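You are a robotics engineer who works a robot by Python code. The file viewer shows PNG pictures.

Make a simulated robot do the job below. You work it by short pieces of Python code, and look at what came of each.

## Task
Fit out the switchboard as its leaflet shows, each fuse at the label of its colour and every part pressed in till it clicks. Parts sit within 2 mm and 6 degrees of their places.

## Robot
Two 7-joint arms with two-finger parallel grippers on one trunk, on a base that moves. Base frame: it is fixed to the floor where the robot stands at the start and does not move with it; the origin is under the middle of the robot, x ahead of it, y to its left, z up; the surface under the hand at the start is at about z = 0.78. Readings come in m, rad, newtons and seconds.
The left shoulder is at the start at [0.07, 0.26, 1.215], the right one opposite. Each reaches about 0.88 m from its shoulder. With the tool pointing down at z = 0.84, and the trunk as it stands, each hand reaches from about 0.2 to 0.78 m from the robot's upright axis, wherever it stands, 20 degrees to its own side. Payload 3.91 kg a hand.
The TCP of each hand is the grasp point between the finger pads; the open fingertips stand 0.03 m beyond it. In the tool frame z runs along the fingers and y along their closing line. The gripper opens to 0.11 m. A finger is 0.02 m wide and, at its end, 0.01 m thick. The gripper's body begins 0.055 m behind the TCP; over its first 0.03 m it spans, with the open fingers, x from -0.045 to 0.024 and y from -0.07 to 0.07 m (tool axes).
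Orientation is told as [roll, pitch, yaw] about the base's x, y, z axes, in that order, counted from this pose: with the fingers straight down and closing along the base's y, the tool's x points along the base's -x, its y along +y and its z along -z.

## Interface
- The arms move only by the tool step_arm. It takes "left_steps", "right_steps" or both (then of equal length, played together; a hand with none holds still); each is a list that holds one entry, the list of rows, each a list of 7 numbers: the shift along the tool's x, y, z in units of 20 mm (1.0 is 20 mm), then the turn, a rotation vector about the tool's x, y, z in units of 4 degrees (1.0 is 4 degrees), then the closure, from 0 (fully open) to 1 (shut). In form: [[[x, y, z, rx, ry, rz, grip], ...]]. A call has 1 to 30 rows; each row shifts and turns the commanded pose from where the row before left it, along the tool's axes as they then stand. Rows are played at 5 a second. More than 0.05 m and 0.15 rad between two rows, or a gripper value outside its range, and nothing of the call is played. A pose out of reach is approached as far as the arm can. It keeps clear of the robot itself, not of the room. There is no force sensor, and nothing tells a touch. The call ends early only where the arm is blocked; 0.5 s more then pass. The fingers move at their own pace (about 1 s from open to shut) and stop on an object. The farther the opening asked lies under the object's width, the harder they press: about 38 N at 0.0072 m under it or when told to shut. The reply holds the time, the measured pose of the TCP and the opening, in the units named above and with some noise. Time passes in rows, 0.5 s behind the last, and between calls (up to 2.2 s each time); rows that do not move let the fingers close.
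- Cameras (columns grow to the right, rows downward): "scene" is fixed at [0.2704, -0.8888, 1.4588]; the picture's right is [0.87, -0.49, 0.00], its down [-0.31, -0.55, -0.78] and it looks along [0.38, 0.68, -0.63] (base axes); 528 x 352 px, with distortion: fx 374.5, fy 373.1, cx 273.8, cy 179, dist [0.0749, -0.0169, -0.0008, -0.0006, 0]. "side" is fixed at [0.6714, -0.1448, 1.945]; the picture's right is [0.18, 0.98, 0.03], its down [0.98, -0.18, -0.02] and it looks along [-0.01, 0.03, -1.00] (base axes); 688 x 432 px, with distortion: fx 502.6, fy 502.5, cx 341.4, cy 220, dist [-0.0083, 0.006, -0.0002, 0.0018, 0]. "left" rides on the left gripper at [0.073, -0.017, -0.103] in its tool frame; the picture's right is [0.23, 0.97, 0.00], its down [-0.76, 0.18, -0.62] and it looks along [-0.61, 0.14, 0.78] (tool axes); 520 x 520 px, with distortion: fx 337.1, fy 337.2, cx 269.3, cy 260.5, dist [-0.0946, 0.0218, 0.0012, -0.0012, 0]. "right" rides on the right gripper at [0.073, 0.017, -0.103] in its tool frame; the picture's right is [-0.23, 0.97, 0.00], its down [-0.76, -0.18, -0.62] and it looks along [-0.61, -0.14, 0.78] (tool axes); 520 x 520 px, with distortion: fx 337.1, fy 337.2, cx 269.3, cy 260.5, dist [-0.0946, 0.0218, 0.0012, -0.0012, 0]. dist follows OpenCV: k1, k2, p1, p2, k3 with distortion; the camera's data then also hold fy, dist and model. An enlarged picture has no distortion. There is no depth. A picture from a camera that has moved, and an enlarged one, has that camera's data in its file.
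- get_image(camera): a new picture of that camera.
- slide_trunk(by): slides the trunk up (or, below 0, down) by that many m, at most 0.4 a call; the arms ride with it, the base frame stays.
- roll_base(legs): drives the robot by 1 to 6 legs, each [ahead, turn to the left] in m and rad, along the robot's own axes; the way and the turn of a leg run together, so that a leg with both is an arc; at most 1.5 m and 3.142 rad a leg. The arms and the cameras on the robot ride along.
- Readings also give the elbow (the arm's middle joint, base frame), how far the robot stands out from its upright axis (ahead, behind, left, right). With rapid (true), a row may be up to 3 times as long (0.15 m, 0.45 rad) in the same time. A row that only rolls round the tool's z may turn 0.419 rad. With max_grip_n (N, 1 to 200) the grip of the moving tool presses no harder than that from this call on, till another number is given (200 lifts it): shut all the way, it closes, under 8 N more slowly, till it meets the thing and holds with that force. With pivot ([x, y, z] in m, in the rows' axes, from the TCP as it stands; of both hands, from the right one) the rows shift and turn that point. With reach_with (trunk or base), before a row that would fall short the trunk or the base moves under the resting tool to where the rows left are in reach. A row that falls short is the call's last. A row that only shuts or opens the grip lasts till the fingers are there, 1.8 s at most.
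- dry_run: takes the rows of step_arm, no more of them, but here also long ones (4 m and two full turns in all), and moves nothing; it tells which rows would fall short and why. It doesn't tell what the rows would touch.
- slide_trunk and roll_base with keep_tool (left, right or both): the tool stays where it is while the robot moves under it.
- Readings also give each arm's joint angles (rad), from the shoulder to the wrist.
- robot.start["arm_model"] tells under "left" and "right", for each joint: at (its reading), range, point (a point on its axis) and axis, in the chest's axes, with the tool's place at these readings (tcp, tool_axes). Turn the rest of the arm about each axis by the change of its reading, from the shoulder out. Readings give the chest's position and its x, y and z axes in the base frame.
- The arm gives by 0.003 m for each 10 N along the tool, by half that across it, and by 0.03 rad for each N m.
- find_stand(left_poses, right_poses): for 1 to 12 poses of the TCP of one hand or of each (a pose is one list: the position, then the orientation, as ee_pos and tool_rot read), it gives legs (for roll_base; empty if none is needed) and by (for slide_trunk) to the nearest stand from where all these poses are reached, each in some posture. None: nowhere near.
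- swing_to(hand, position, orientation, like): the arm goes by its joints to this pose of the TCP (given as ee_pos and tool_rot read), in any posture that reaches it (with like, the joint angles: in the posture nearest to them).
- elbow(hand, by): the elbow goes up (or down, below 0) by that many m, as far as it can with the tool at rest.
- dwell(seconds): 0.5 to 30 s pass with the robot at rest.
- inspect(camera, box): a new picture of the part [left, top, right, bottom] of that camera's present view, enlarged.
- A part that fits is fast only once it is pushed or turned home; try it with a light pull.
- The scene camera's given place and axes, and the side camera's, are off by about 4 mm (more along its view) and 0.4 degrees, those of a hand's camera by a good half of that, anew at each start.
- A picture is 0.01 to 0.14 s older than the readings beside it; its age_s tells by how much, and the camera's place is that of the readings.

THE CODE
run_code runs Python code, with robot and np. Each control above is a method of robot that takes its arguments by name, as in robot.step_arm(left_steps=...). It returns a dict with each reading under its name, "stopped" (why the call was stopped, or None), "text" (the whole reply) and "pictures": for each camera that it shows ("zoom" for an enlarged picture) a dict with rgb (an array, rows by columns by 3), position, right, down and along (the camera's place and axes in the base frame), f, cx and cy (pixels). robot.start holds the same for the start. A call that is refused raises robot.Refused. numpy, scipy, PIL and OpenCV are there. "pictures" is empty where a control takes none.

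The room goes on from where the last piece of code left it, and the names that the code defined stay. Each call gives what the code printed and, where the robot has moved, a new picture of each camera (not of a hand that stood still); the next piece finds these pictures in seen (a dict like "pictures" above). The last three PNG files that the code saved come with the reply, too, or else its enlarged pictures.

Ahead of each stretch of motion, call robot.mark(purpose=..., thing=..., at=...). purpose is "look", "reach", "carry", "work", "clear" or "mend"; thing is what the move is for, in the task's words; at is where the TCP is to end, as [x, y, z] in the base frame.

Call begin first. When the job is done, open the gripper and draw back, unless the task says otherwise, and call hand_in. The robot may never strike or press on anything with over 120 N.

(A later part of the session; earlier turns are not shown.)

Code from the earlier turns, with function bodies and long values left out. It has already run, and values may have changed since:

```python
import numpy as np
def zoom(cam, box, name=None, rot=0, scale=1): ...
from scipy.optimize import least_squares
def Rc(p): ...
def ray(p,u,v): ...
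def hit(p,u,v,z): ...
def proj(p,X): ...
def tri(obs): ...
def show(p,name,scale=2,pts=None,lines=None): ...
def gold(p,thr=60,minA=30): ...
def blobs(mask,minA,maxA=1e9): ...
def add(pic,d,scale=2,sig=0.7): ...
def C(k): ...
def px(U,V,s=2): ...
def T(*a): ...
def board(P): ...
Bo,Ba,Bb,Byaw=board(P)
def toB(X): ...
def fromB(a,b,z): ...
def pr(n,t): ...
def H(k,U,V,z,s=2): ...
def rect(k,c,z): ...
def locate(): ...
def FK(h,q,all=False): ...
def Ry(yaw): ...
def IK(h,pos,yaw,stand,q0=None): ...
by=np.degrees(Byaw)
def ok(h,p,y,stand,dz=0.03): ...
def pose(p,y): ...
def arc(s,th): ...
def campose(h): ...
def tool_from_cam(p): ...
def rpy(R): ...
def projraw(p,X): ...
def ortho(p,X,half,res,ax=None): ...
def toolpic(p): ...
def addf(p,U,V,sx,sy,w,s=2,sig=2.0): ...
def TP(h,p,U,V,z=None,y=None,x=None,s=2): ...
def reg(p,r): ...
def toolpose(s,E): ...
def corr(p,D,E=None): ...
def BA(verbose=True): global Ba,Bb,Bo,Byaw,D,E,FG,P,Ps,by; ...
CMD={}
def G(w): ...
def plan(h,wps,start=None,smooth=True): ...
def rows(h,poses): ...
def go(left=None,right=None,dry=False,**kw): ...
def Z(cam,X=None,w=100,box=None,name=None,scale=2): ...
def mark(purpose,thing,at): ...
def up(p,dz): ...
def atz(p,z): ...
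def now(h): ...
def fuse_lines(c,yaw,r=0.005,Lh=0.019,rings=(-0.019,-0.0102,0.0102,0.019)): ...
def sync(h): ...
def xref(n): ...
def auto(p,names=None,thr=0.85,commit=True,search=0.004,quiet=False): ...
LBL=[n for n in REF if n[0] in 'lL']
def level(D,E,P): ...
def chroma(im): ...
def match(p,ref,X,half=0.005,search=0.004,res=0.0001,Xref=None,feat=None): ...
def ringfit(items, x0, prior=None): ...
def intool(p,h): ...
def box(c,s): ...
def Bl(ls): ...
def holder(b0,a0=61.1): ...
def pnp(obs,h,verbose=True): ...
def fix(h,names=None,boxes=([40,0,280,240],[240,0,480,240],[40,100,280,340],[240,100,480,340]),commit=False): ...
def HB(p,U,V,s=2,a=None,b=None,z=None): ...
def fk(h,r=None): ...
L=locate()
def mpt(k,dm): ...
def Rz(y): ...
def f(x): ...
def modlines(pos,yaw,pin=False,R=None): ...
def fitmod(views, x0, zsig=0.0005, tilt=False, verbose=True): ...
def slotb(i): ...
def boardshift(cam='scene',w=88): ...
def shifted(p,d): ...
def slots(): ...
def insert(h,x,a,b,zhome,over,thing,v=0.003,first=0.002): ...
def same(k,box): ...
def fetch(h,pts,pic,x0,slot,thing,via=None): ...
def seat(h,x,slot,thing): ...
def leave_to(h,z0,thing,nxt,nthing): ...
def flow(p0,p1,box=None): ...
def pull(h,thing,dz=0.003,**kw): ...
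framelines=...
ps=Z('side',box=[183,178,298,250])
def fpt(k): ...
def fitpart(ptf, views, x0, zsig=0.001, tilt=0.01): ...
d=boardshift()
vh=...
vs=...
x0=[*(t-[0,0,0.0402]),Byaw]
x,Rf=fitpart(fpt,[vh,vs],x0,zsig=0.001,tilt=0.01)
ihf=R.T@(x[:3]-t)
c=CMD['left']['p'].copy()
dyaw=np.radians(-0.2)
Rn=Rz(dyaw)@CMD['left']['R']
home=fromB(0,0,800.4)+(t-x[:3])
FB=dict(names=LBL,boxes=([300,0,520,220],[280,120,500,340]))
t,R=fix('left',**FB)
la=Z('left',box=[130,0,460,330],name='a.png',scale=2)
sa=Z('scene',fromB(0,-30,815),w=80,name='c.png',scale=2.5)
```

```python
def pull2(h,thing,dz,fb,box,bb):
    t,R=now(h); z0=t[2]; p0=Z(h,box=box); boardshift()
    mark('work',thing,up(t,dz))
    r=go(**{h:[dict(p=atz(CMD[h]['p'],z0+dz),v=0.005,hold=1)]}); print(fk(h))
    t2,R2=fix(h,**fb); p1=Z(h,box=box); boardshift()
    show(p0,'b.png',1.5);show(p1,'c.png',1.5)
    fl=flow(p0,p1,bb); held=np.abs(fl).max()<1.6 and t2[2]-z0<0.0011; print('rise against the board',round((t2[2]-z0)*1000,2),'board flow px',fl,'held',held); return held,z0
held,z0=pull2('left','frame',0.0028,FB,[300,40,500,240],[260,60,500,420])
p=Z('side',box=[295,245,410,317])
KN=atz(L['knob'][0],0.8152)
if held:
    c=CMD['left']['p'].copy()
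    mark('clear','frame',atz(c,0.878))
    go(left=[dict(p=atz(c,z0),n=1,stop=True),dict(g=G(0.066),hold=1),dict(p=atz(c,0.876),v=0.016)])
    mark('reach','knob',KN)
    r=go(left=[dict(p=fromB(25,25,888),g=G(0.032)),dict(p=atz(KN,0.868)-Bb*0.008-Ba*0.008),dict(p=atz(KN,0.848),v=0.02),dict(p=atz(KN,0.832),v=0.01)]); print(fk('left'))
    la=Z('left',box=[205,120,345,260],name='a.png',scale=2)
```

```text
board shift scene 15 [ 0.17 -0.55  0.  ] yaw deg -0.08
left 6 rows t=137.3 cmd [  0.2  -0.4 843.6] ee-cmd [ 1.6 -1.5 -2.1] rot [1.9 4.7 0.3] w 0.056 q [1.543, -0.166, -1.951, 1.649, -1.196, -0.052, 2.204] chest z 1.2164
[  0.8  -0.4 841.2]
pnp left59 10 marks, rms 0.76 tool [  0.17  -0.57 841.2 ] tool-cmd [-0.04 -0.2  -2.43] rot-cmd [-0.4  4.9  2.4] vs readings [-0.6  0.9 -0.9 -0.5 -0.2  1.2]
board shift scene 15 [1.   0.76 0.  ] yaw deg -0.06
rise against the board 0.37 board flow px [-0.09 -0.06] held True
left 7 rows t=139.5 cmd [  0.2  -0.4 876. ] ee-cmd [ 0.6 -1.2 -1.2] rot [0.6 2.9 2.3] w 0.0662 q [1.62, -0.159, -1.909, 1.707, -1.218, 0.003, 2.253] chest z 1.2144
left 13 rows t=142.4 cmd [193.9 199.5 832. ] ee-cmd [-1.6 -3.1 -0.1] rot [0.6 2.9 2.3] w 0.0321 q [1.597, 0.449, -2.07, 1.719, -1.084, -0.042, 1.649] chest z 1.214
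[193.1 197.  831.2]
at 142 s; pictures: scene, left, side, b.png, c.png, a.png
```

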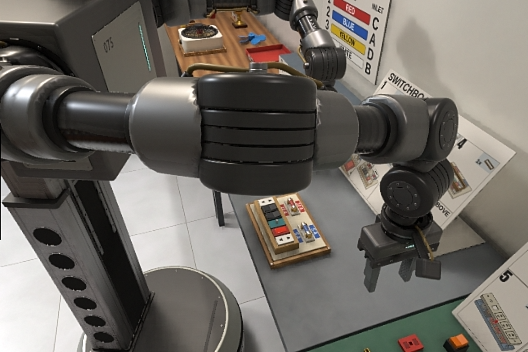

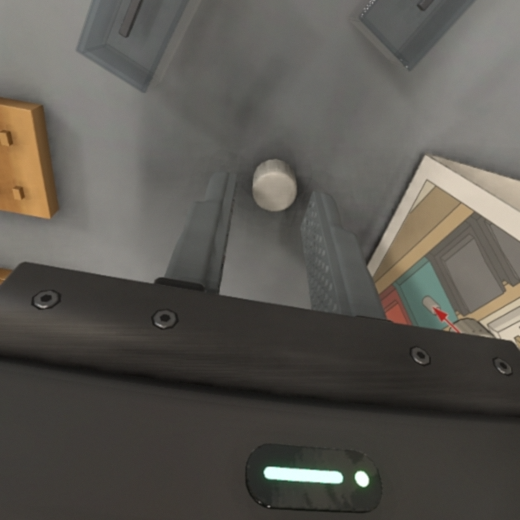

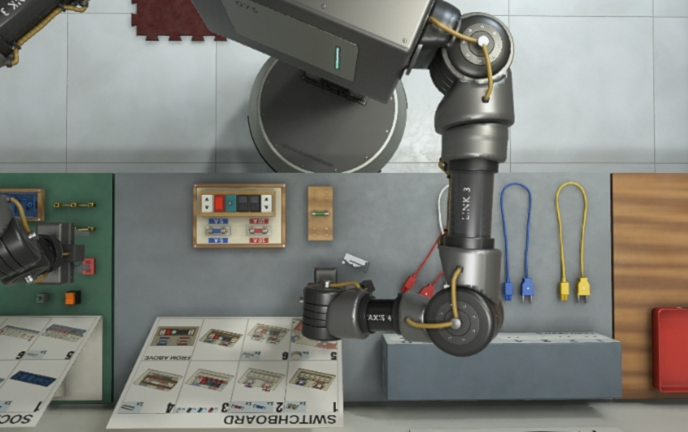

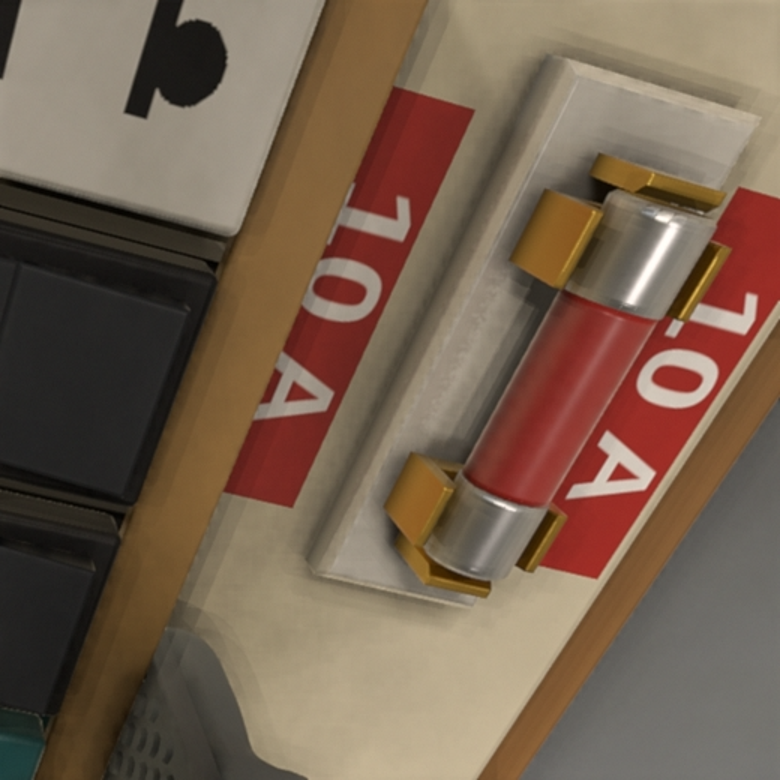

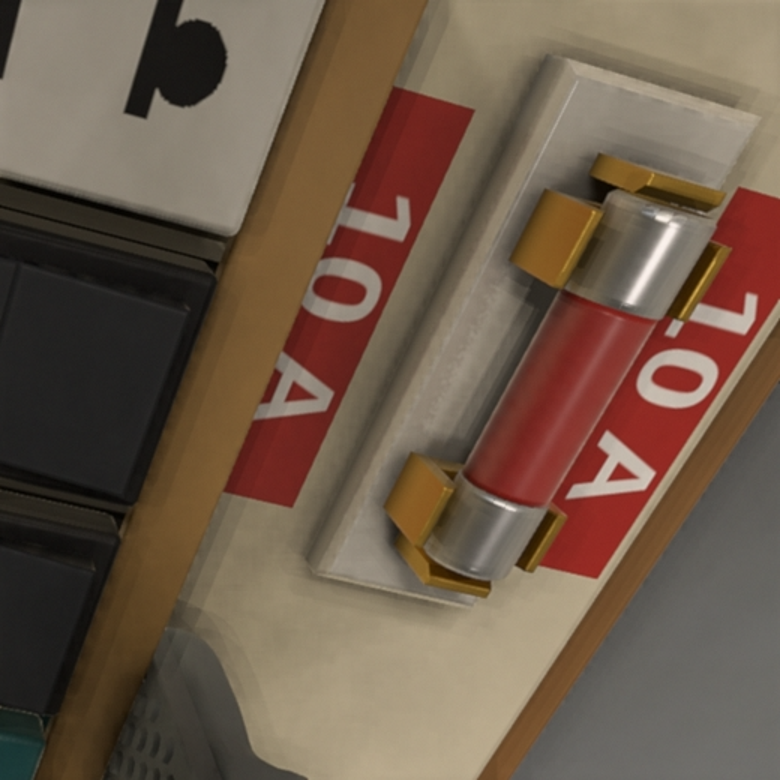

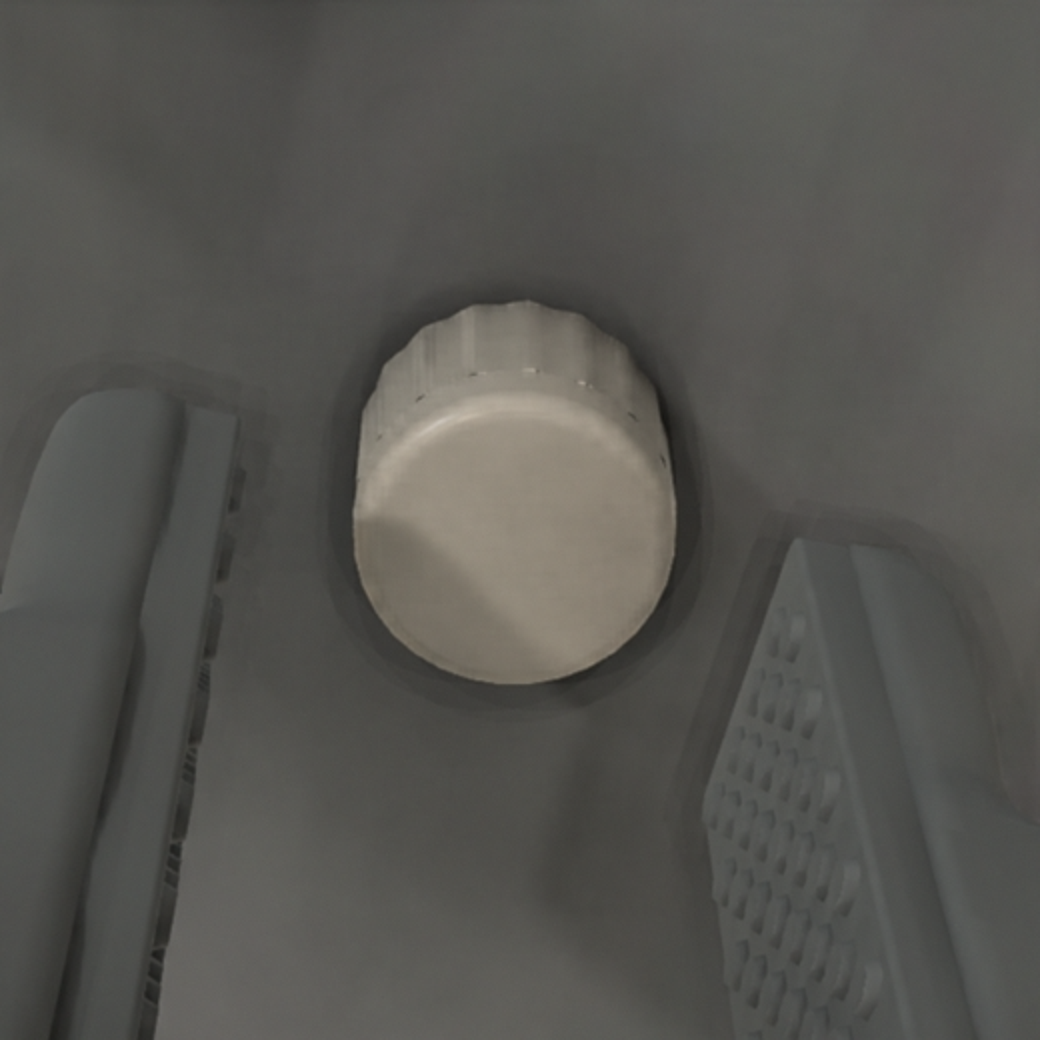

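```python
def fitknob(views,x0,free=False,zsig=0.001):
    th=np.linspace(0,2*np.pi,1440)
    def f(x):
        r=[]; rt,hh,rb=(x[3],x[4],x[5]) if free else KD
        for p,s,sg,items in views:
            for lv,U,V in items:
                q=np.array(px(U,V,s))
                if lv=='c': r+=list((proj(p,x[:3]+[0,0,hh+0.0004])[0]-q)/sg); continue
                rad,z=(rt,hh) if lv=='t' else (rb,0)
                ring=proj(p,x[:3]+np.stack([rad*np.cos(th),rad*np.sin(th),0*th+z],1)); c=proj(p,x[:3]+[0,0,z])[0]
                dd=np.linalg.norm(ring-q,axis=1); i=dd.argmin(); tg=ring[(i+1)%1439]-ring[i-1]; n=np.array([tg[1],-tg[0]])/np.linalg.norm(tg)
                r.append(((q-ring[i])@n)/sg)
        r.append((x[2]-x0[2])/zsig)
        if free: r+=list((x[3:]-KD)/np.array([0.0001,0.0004,0.0002]))
        return np.array(r)
    s=least_squares(f,np.array(list(x0)+(list(KD) if free else [])),x_scale=1e-3,diff_step=1e-5)
    print('knob',np.round(toB(s.x[:3]),2),np.round(s.x[3:]*1000,2),'res',np.round(s.fun,1)); return s.x
KD=np.array([0.0104,0.0138,0.0106])
x=fitknob([(C(la),2,1.0,[('t',353,530),('t',380,620),('t',440,668),('t',510,685),('t',580,670),('t',640,625),('t',676,530),('b',527,300),('b',475,305),('b',582,316),('b',423,327),('b',628,346)])],atz(KN,0.780),free=True,zsig=0.0007)
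KD=x[3:]; sync('left')
g=atz(x[:3],x[2]+0.0352)
mark('reach','knob',g)
r=go(left=[dict(p=g,v=0.007,stop=True),dict(g=1.0,hold=1)]); print(fk('left'))
if 0.017<r['left_grip_width']<0.023:
    Hk=fromB(0,slotb(3),875.0)
    mark('carry','knob',Hk)
    r=go(left=[dict(p=atz(g,0.855),v=0.02),dict(p=fromB(165,170,892),v=0.035),dict(p=fromB(4,-9,895),yaw=by-90),dict(p=atz(Hk,0.885),v=0.01),dict(p=Hk,v=0.005)]); print(fk('left'))
    t,R=fix('left',**FB)
    la=Z('left',box=[205,130,345,270],name='a.png',scale=2)
    sa=Z('scene',fromB(0,-13,838),w=50,name='c.png',scale=2)
```

```text
knob [194.32 198.06 779.82] [10.36 13.66 10.6 ] res [ 0.2 -0.   0.  -0.6  0.2  0.9 -0.2 -0.2  0.3  0.5  0.1 -0.6 -0.3 -0.4 -0.3 -0. ]
sync left [-1.1  -2.54  0.13] rot err [-0.8  3.6  2.6]
left 6 rows t=144.2 cmd [194.3 198.1 815. ] ee-cmd [ 1.5  1.  -1.6] rot [-1.2  4.3  1.3] w 0.0198 q [1.574, 0.436, -2.101, 1.684, -1.044, -0.051, 1.627] chest z 1.2138
[195.8 198.2 813.8]
left 17 rows t=147.8 cmd [  0.  -13.2 875. ] ee-cmd [ 0.9  1.1 -1.9] rot [-1.2  4.3 -2.2] w 0.0198 q [1.623, -0.183, -1.915, 1.662, -1.211, 0.023, 2.234] chest z 1.2136
[  0.6 -12.4 874.4]
pnp left63 22 marks, rms 0.5 tool [  0.27 -11.41 875.03] tool-cmd [0.27 1.78 0.03] rot-cmd [-0.5  4.2 -1.9] vs readings [-0.6  0.7  0.8  0.3 -0.4  1. ]
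at 148 s; pictures: scene, left, side, a.png, c.png
```

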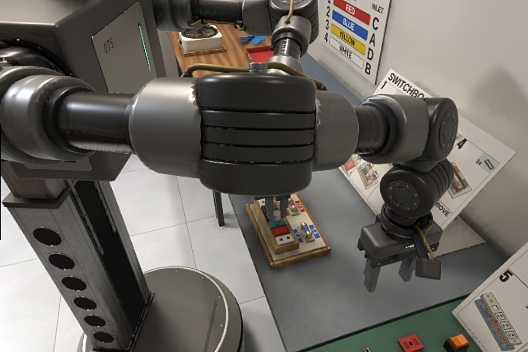

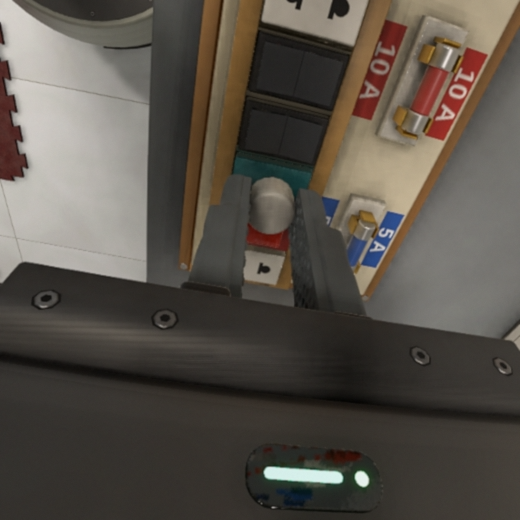

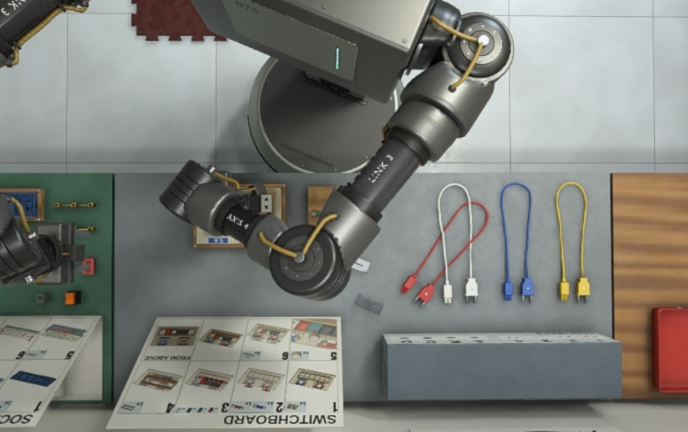

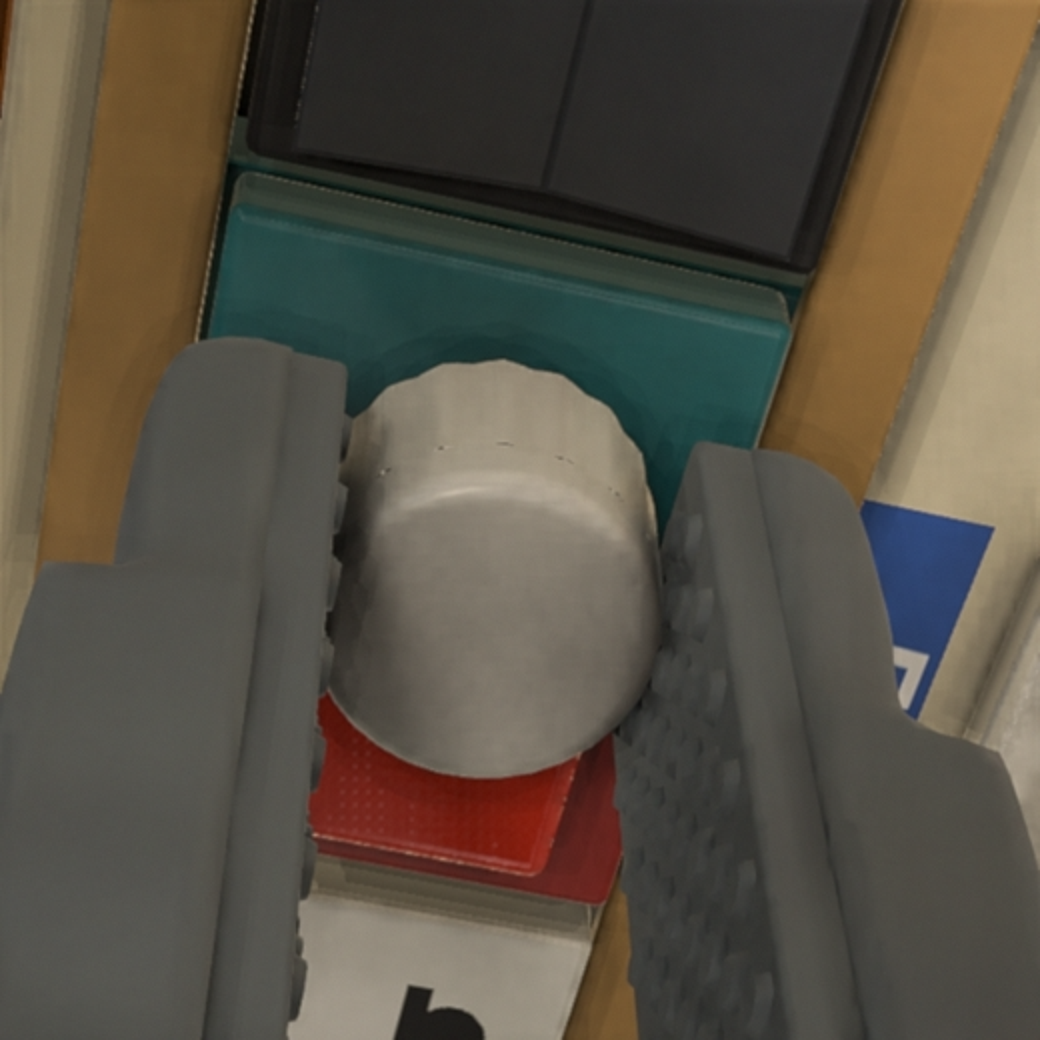

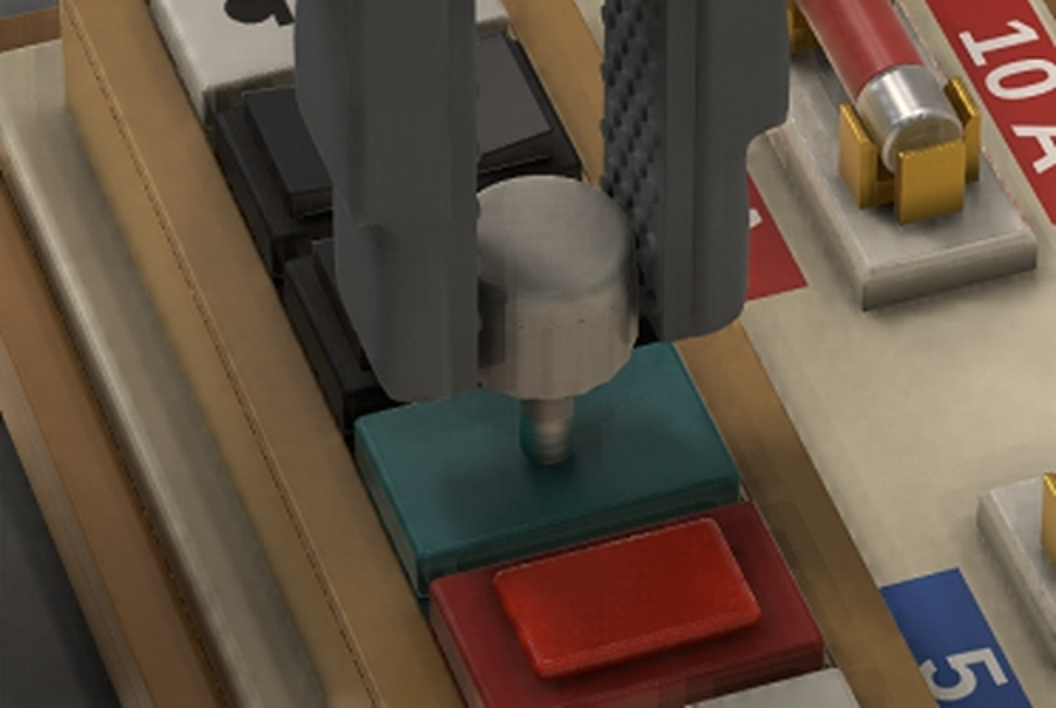

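```python
d=boardshift(); t,R=now('left')
vh=(C(la),2,1.0,[('t',330,695),('t',380,748),('t',440,773),('t',490,778),('t',560,765),('t',620,724),('t',655,668),('b',502,359),('b',443,364),('b',562,375),('b',389,386),('b',611,410),('b',643,455)])
vs=(shifted(sa,d),2,0.8,[('t',545,175),('t',500,186),('t',600,190),('t',622,215),('b',555,401),('b',510,394),('b',600,389),('b',630,360)])
x0=t-[0,0,0.0345]
x1=fitknob([vh],x0); x=fitknob([vh,vs],x0)
print('teal corners',HB(la,233,207,z=825.4),HB(la,790,329,z=825.4),'expect b',slotb(3)+11.17)
q=shifted(sa,d); print('teal from scene',[np.round(toB(hit(q,*px(U,V),0.8254)),2) for U,V in [(356,420),(418,557),(738,474),(669,342)]])
ihk=R.T@(x[:3]-t); print('in hand',ihk*1000)
th=np.linspace(0,2*np.pi,60); circ=lambda c,r,z:c+np.stack([r*np.cos(th),r*np.sin(th),0*th+z],1)
pin0=fromB(0,slotb(3),825.4)
ls=[circ(x[:3],KD[2],0),circ(x[:3],KD[0],KD[1]),circ(pin0,0.003,0),circ(pin0,0.003,0.009),circ(x[:3],0.003,0)]+modlines(fromB(0,slotb(3),802),by)[7:8]
show(sa,'c.png',2,lines=[proj(q,l) for l in ls]); show(la,'a.png',2,lines=[proj(C(la),l) for l in ls])
```

```text
board shift scene 17 [ 0.39 -0.55  0.  ] yaw deg 0.04
knob [  0.2  -11.78 841.05] [] res [ 0.8 -0.2 -0.2 -0.2 -0.7  0.1  0.4 -0.4 -0.1 -0.2 -0.2  0.4  0.   0.5]
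knob [  0.16 -11.58 841.42] [] res [ 1.   0.   0.1  0.1 -0.3  0.5  0.8 -0.2  0.2  0.1 -0.   0.7  0.4 -1.3  1.7 -1.1  1.9  0.   2.8 -1.1 -0.5  0.9]
teal corners [-18.74  -1.95 825.4 ] [ 18.54  -1.77 825.4 ] expect b -2.019999999999998
teal from scene [array([-18.5 ,  -2.48, 825.4 ]), array([-18.56, -24.55, 825.4 ]), array([ 18.74, -24.36, 825.4 ]), array([ 18.49,  -2.54, 825.4 ])]
in hand [-0.1199  0.0294 33.6035]
at 148 s; pictures: c.png, a.png
```

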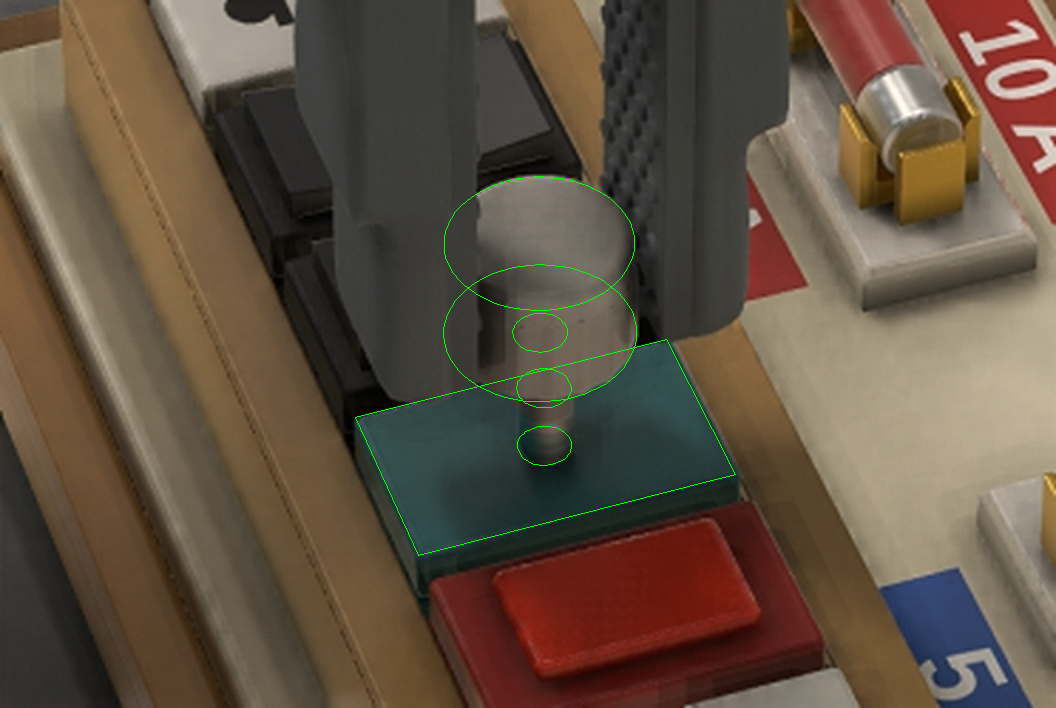

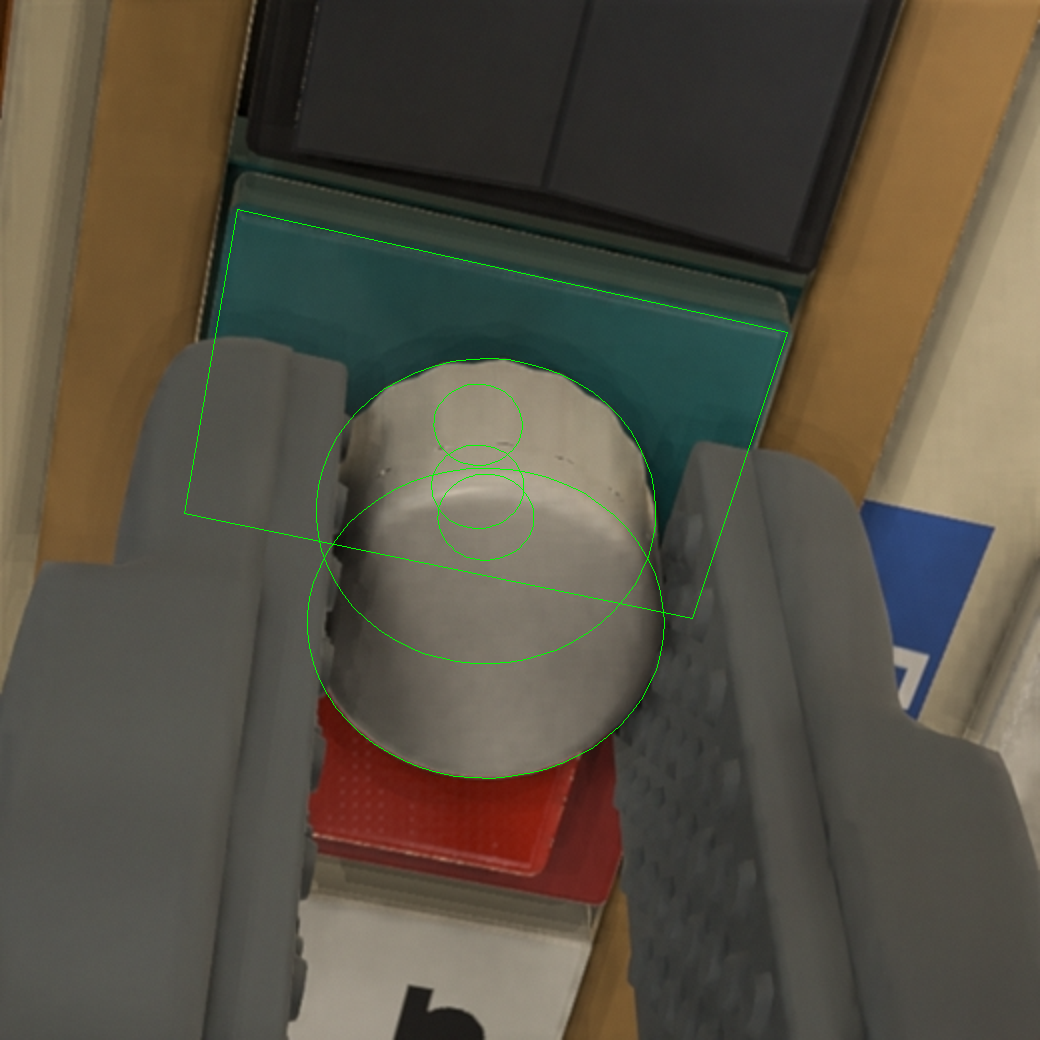

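```python
import inspect as _i
print(CMD)
print(x, toB(x[:3]), ihk)
t,R=now('left'); print(toB(t), R)
```

```text
{'left': {'p': array([ 0.5688, -0.3504,  0.875 ]), 'R': array([[ 0.1829,  0.9831,  0.    ],
       [ 0.9831, -0.1829,  0.    ],
       [ 0.    ,  0.    , -1.    ]]), 'g': 1.0}, 'right': {'p': array([ 0.6165, -0.6408,  0.95  ]), 'R': array([[-0.187 , -0.9824,  0.    ],
       [-0.9824,  0.187 ,  0.    ],
       [-0.    ,  0.    , -1.    ]]), 'g': 0.49090909090909085}}
[ 0.5693 -0.3488  0.8414] [  0.165  -11.5751 841.4231] [-0.0001  0.      0.0336]
[  0.2706 -11.4133 875.0263] [[ 0.1848  0.9828 -0.0042]
 [ 0.9828 -0.1848 -0.0005]
 [-0.0013 -0.004  -1.    ]]
at 148 s; pictures: none, as the robot has not moved
```

```python
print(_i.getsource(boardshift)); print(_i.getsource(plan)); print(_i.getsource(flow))
d=boardshift()
p=Z('left',box=[160,90,400,330]); 
th=np.linspace(0,2*np.pi,40)
pin=fromB(0,slotb(3),835.5)
show(p,'a.png',1.5,pts=[pin,fromB(0,slotb(3),825.4),x[:3]])
ps=Z('scene',X=pin,w=50); ps2=shifted(ps,d) 
show(ps2,'b.png',1.5,pts=[pin,fromB(0,slotb(3),825.4),x[:3]])
```

```text
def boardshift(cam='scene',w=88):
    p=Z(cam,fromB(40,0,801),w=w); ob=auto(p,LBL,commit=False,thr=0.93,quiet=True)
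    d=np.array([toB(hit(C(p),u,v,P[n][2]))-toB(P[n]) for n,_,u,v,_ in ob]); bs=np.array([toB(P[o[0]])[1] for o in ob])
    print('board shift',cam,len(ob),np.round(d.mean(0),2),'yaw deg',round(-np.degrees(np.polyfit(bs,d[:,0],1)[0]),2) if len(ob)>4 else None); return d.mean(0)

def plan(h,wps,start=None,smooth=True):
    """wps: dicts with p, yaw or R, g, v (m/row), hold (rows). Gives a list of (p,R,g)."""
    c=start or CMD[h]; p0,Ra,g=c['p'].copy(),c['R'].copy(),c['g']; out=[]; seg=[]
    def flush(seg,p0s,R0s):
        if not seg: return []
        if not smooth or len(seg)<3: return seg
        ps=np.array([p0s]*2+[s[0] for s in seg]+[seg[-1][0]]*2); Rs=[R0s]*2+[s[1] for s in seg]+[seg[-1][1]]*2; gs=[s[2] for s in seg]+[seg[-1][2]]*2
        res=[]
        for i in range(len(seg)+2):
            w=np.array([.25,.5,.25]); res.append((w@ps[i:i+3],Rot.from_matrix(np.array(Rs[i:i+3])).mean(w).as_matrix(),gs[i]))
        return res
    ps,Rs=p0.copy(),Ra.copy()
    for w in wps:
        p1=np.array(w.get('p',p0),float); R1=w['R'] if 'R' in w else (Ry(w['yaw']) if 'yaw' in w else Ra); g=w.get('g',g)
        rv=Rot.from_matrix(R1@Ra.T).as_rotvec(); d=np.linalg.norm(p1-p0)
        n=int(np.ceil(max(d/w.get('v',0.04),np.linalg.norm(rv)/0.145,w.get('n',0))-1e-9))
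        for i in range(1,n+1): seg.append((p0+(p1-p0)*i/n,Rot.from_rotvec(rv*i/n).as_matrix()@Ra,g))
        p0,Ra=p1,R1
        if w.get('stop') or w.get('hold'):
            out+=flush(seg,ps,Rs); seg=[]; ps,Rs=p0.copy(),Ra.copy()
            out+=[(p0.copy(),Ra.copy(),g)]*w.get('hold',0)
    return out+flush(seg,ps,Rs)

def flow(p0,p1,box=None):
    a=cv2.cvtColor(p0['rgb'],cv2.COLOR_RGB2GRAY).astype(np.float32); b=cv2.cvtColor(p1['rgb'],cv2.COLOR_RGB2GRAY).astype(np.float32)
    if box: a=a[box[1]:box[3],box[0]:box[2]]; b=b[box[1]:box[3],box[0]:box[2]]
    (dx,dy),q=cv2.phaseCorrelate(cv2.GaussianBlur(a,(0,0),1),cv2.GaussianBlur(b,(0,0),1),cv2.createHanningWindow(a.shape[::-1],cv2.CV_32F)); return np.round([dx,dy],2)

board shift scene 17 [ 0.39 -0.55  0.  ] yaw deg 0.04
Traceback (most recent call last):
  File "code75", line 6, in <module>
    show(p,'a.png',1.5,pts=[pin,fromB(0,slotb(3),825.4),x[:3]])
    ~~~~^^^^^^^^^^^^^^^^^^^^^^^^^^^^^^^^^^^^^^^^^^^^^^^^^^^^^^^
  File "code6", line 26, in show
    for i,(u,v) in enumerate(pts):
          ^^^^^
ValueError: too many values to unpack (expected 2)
at 148 s; pictures: 469_zoom.png, 470_zoom.png
```

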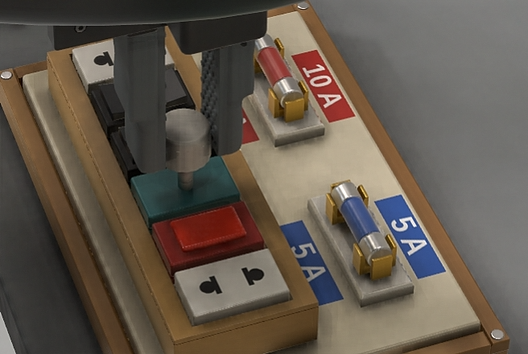

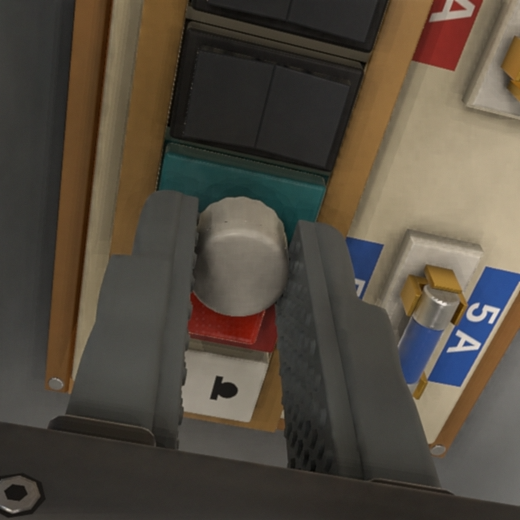

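```python
ps=Z('scene',X=pin,w=44); ps2=shifted(ps,d) 
th=np.linspace(0,2*np.pi,24)
ring=lambda c,r:[c+np.array([r*np.cos(a),r*np.sin(a),0]) for a in th]
pts=[pin,fromB(0,slotb(3),825.4)]+ring(x[:3],0.0104)+ring(up(x[:3],0.014),0.0104)
show(ps2,'b.png',2,pts=proj(ps2,pts))
```

```text
at 148 s; pictures: b.png
```

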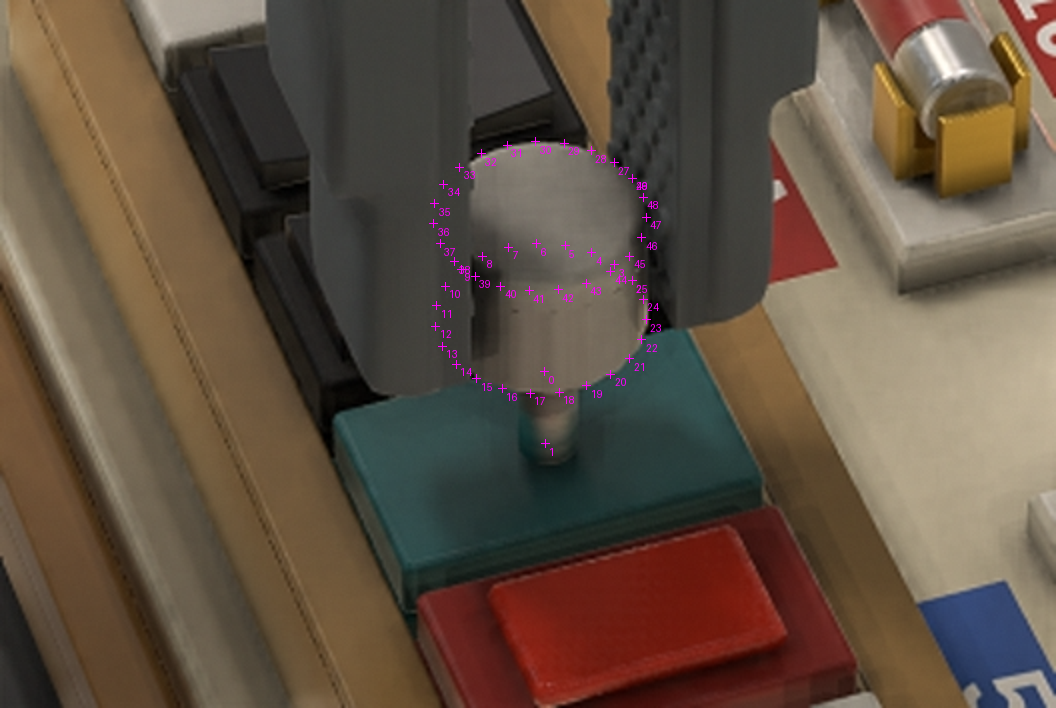

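```python
t,R=now('left'); sync('left'); c=CMD['left']['p'].copy()
off=t-x[:3]
khome=fromB(0.2,slotb(3)-0.05,826.0)+off
mark('work','knob',khome)
r=go(left=[dict(p=atz(khome,c[2]-0.002),n=1),dict(p=atz(khome,c[2]-0.004),n=1),dict(p=up(khome,0.004),v=0.003,hold=1)]); print(fk('left'))
t2,R2=fix('left',**FB)
print(toB(t2), toB(t2-off))
d=boardshift()
ps=Z('scene',X=pin,w=44); ps2=shifted(ps,d); kb=t2-off
show(ps2,'b.png',2,pts=proj(ps2,[fromB(0,slotb(3),825.4)]+ring(kb,0.0104)[::2]+ring(up(kb,0.014),0.0104)[::2]))
p=Z('left',box=[160,90,400,330]); show(p,'a.png',1.5)
```

```text
sync left [0.27 1.78 0.03] rot err [-0.5  4.2 -1.9]
left 8 rows t=149.5 cmd [  0.3 -13.1 863.6] ee-cmd [ 1.4 -0.5 -2. ] rot [-2.8  6.6 -2.2] w 0.0198 q [1.599, -0.187, -1.932, 1.639, -1.199, 0.007, 2.215] chest z 1.2136
[  1.3 -13.5 862.4]
pnp left64 18 marks, rms 0.53 tool [  0.67 -12.88 862.63] tool-cmd [ 0.36  0.2  -0.98] rot-cmd [-1.5  6.4 -2.1] vs readings [-1.   0.2  0.4  0.5 -0.4  0.3]
[  0.6677 -12.8805 862.6252] [  0.5621 -13.0422 829.022 ]
board shift scene 17 [ 0.4  -0.22  0.  ] yaw deg 0.04
at 150 s; pictures: scene, left, side, b.png, a.png
```

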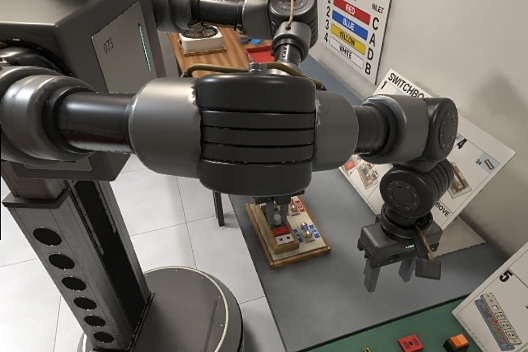

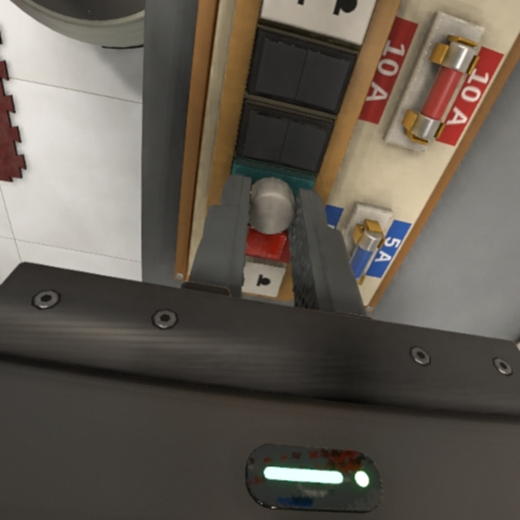

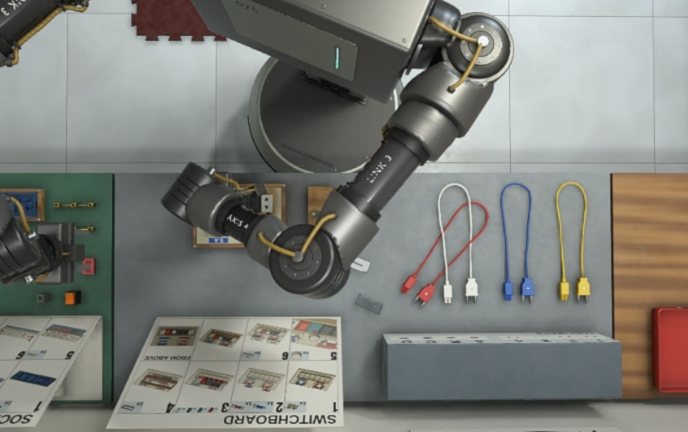

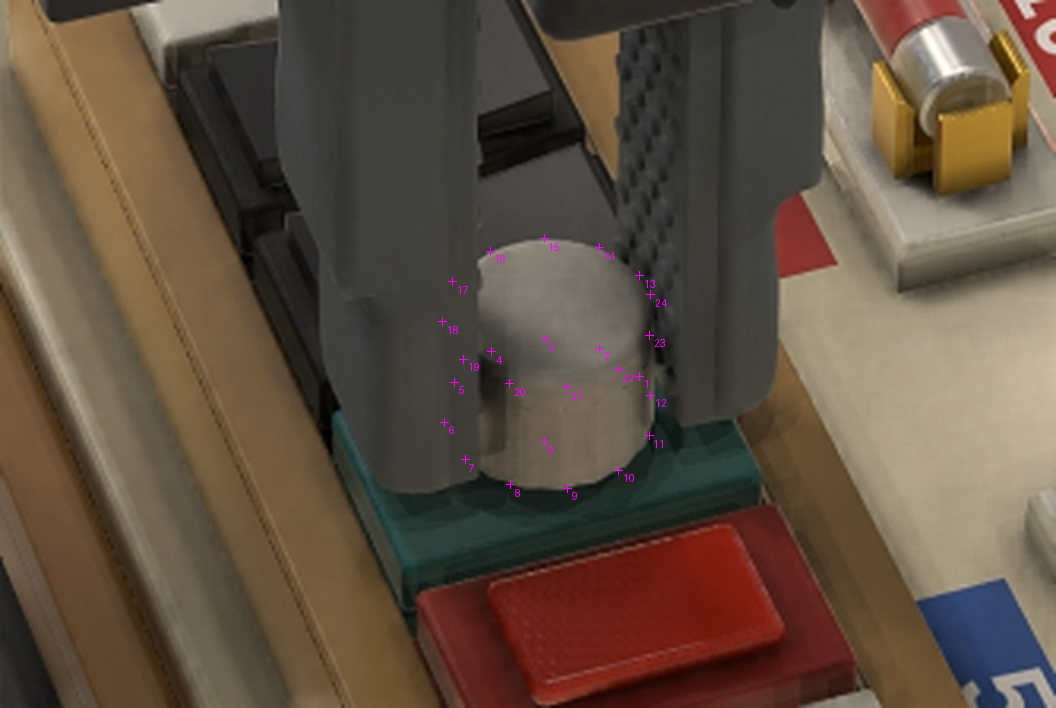

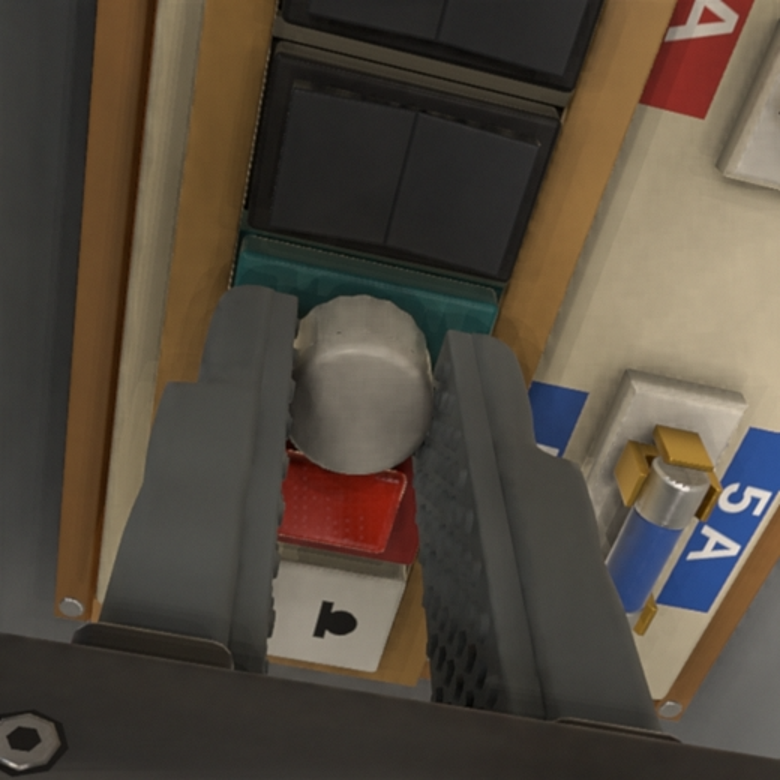

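```python
mark('work','knob',khome)
r=go(left=[dict(p=up(khome,-0.0075),v=0.003,hold=1)]); print(fk('left'))
t2,R2=fix('left',**FB)
print(toB(t2), toB(t2-off))
d=boardshift()
ps=Z('scene',X=pin,w=44); ps2=shifted(ps,d); kb=t2-off
show(ps2,'b.png',2,pts=proj(ps2,[fromB(0,slotb(3),825.4)]+ring(kb,0.0104)[::2]+ring(up(kb,0.014),0.0104)[::2]))
p=Z('left',box=[160,90,400,330]); show(p,'a.png',1.5)
```

```text
left 7 rows t=151.0 cmd [  0.3 -13.1 852.1] ee-cmd [ 0.3 -0.3  5.7] rot [-1.6  2.3 -3.2] w 0.0198 q [1.59, -0.19, -1.937, 1.63, -1.197, -0.003, 2.211] chest z 1.2151
[  0.7 -13.2 860.1]
pnp left65 18 marks, rms 0.54 tool [  0.17 -13.03 859.13] tool-cmd [-0.14  0.05  7.02] rot-cmd [-3.6  2.4 -1.5] vs readings [-0.5  1.   0.2  0.1 -0.3  1.3]
[  0.1669 -13.0271 859.1279] [  0.0613 -13.1889 825.5247]
board shift scene 17 [ 0.38 -0.23  0.  ] yaw deg 0.04
at 151 s; pictures: scene, left, side, b.png, a.png
```

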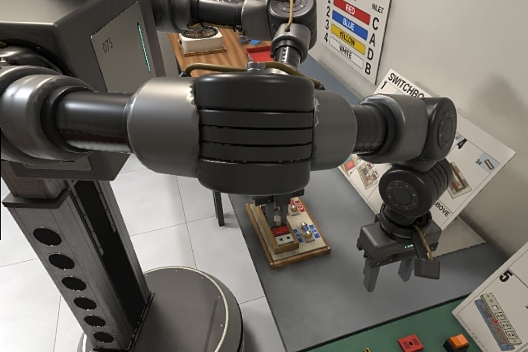

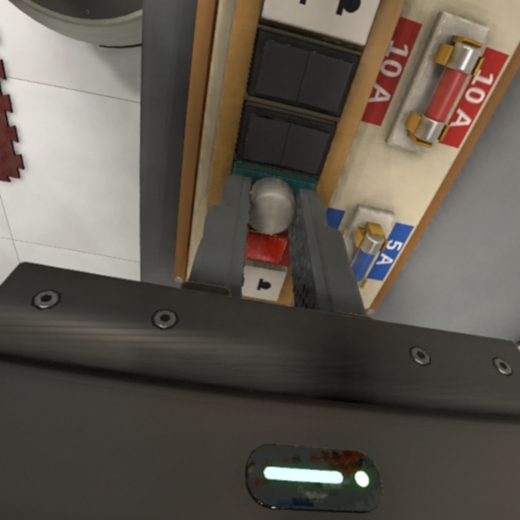

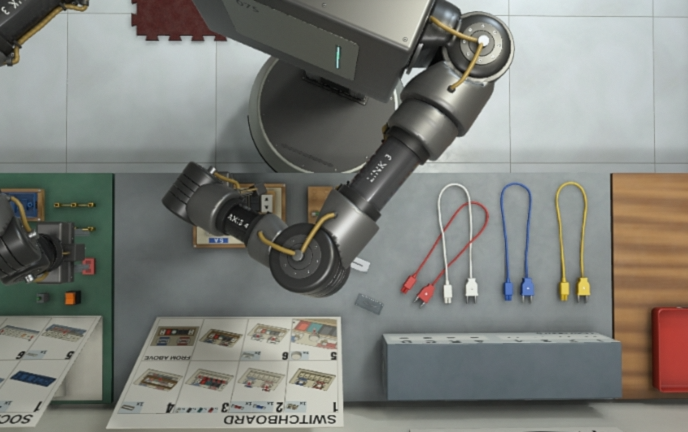

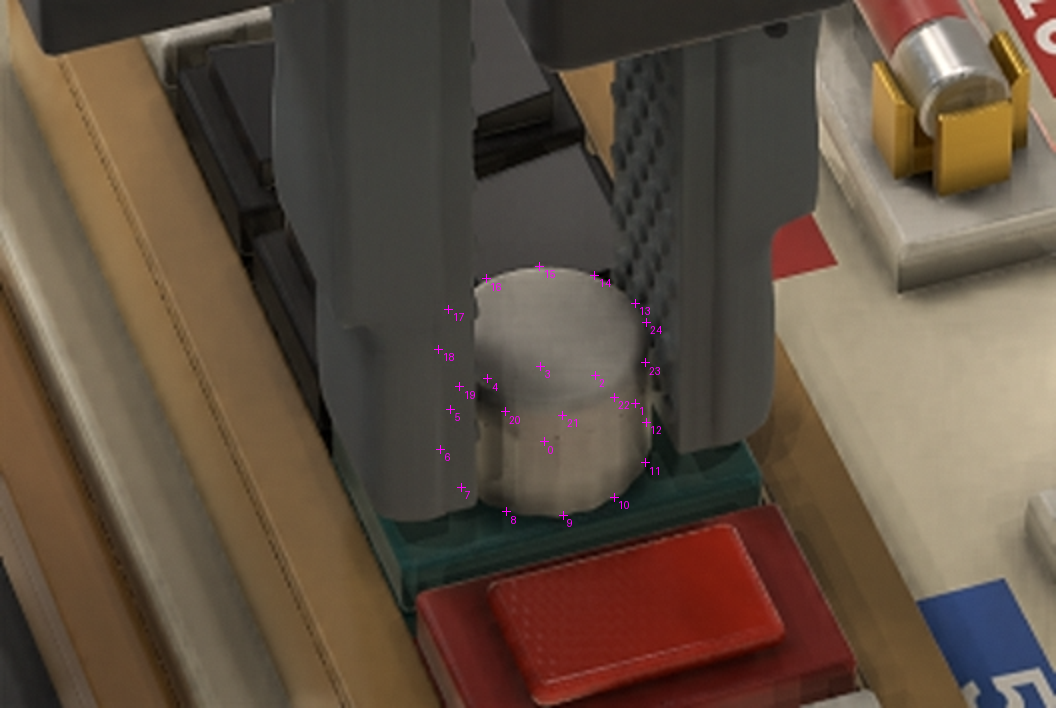

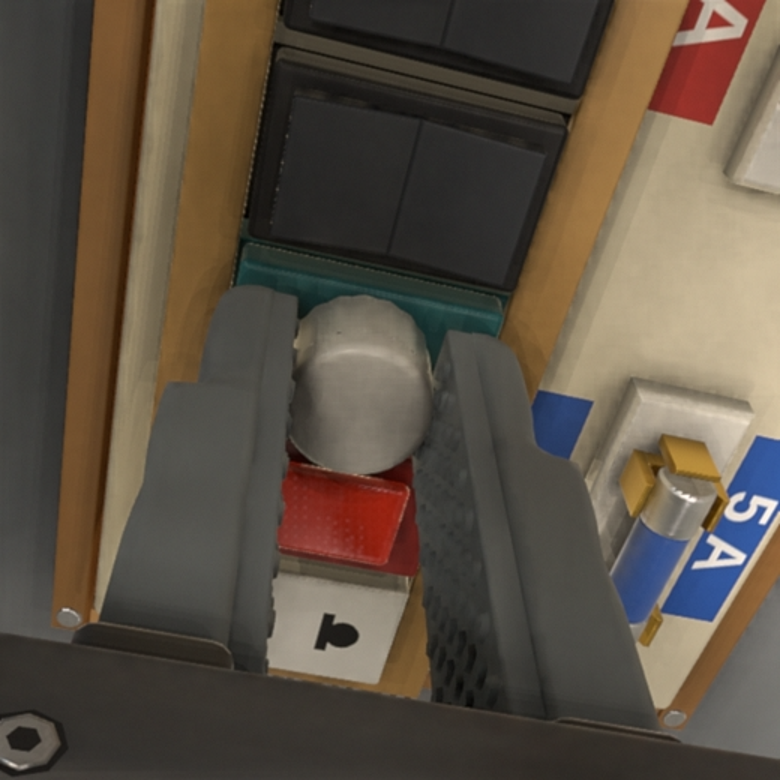

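```python
held,z0=pull2('left','knob',0.0028,FB,[300,40,500,240],[260,60,500,420])
```

```text
board shift scene 17 [ 0.38 -0.23  0.  ] yaw deg 0.04
left 3 rows t=152.0 cmd [  0.3 -13.1 861.9] ee-cmd [ 1.2  1.1 -1.1] rot [ 0.5  8.  -0.2] w 0.0198 q [1.592, -0.185, -1.93, 1.637, -1.201, 0.002, 2.215] chest z 1.2149
[  1.5 -12.2 861.6]
pnp left66 18 marks, rms 0.96 tool [  0.43 -13.25 859.85] tool-cmd [ 0.13 -0.17 -2.08] rot-cmd [ 3.7  4.6 -2.1] vs readings [-0.7 -0.9 -0.8  3.8 -3.3 -1.7]
board shift scene 17 [0.83 1.1  0.  ] yaw deg 0.23
rise against the board 0.72 board flow px [-2.91 -1.07] held False
at 152 s; pictures: scene, side, b.png, c.png
```

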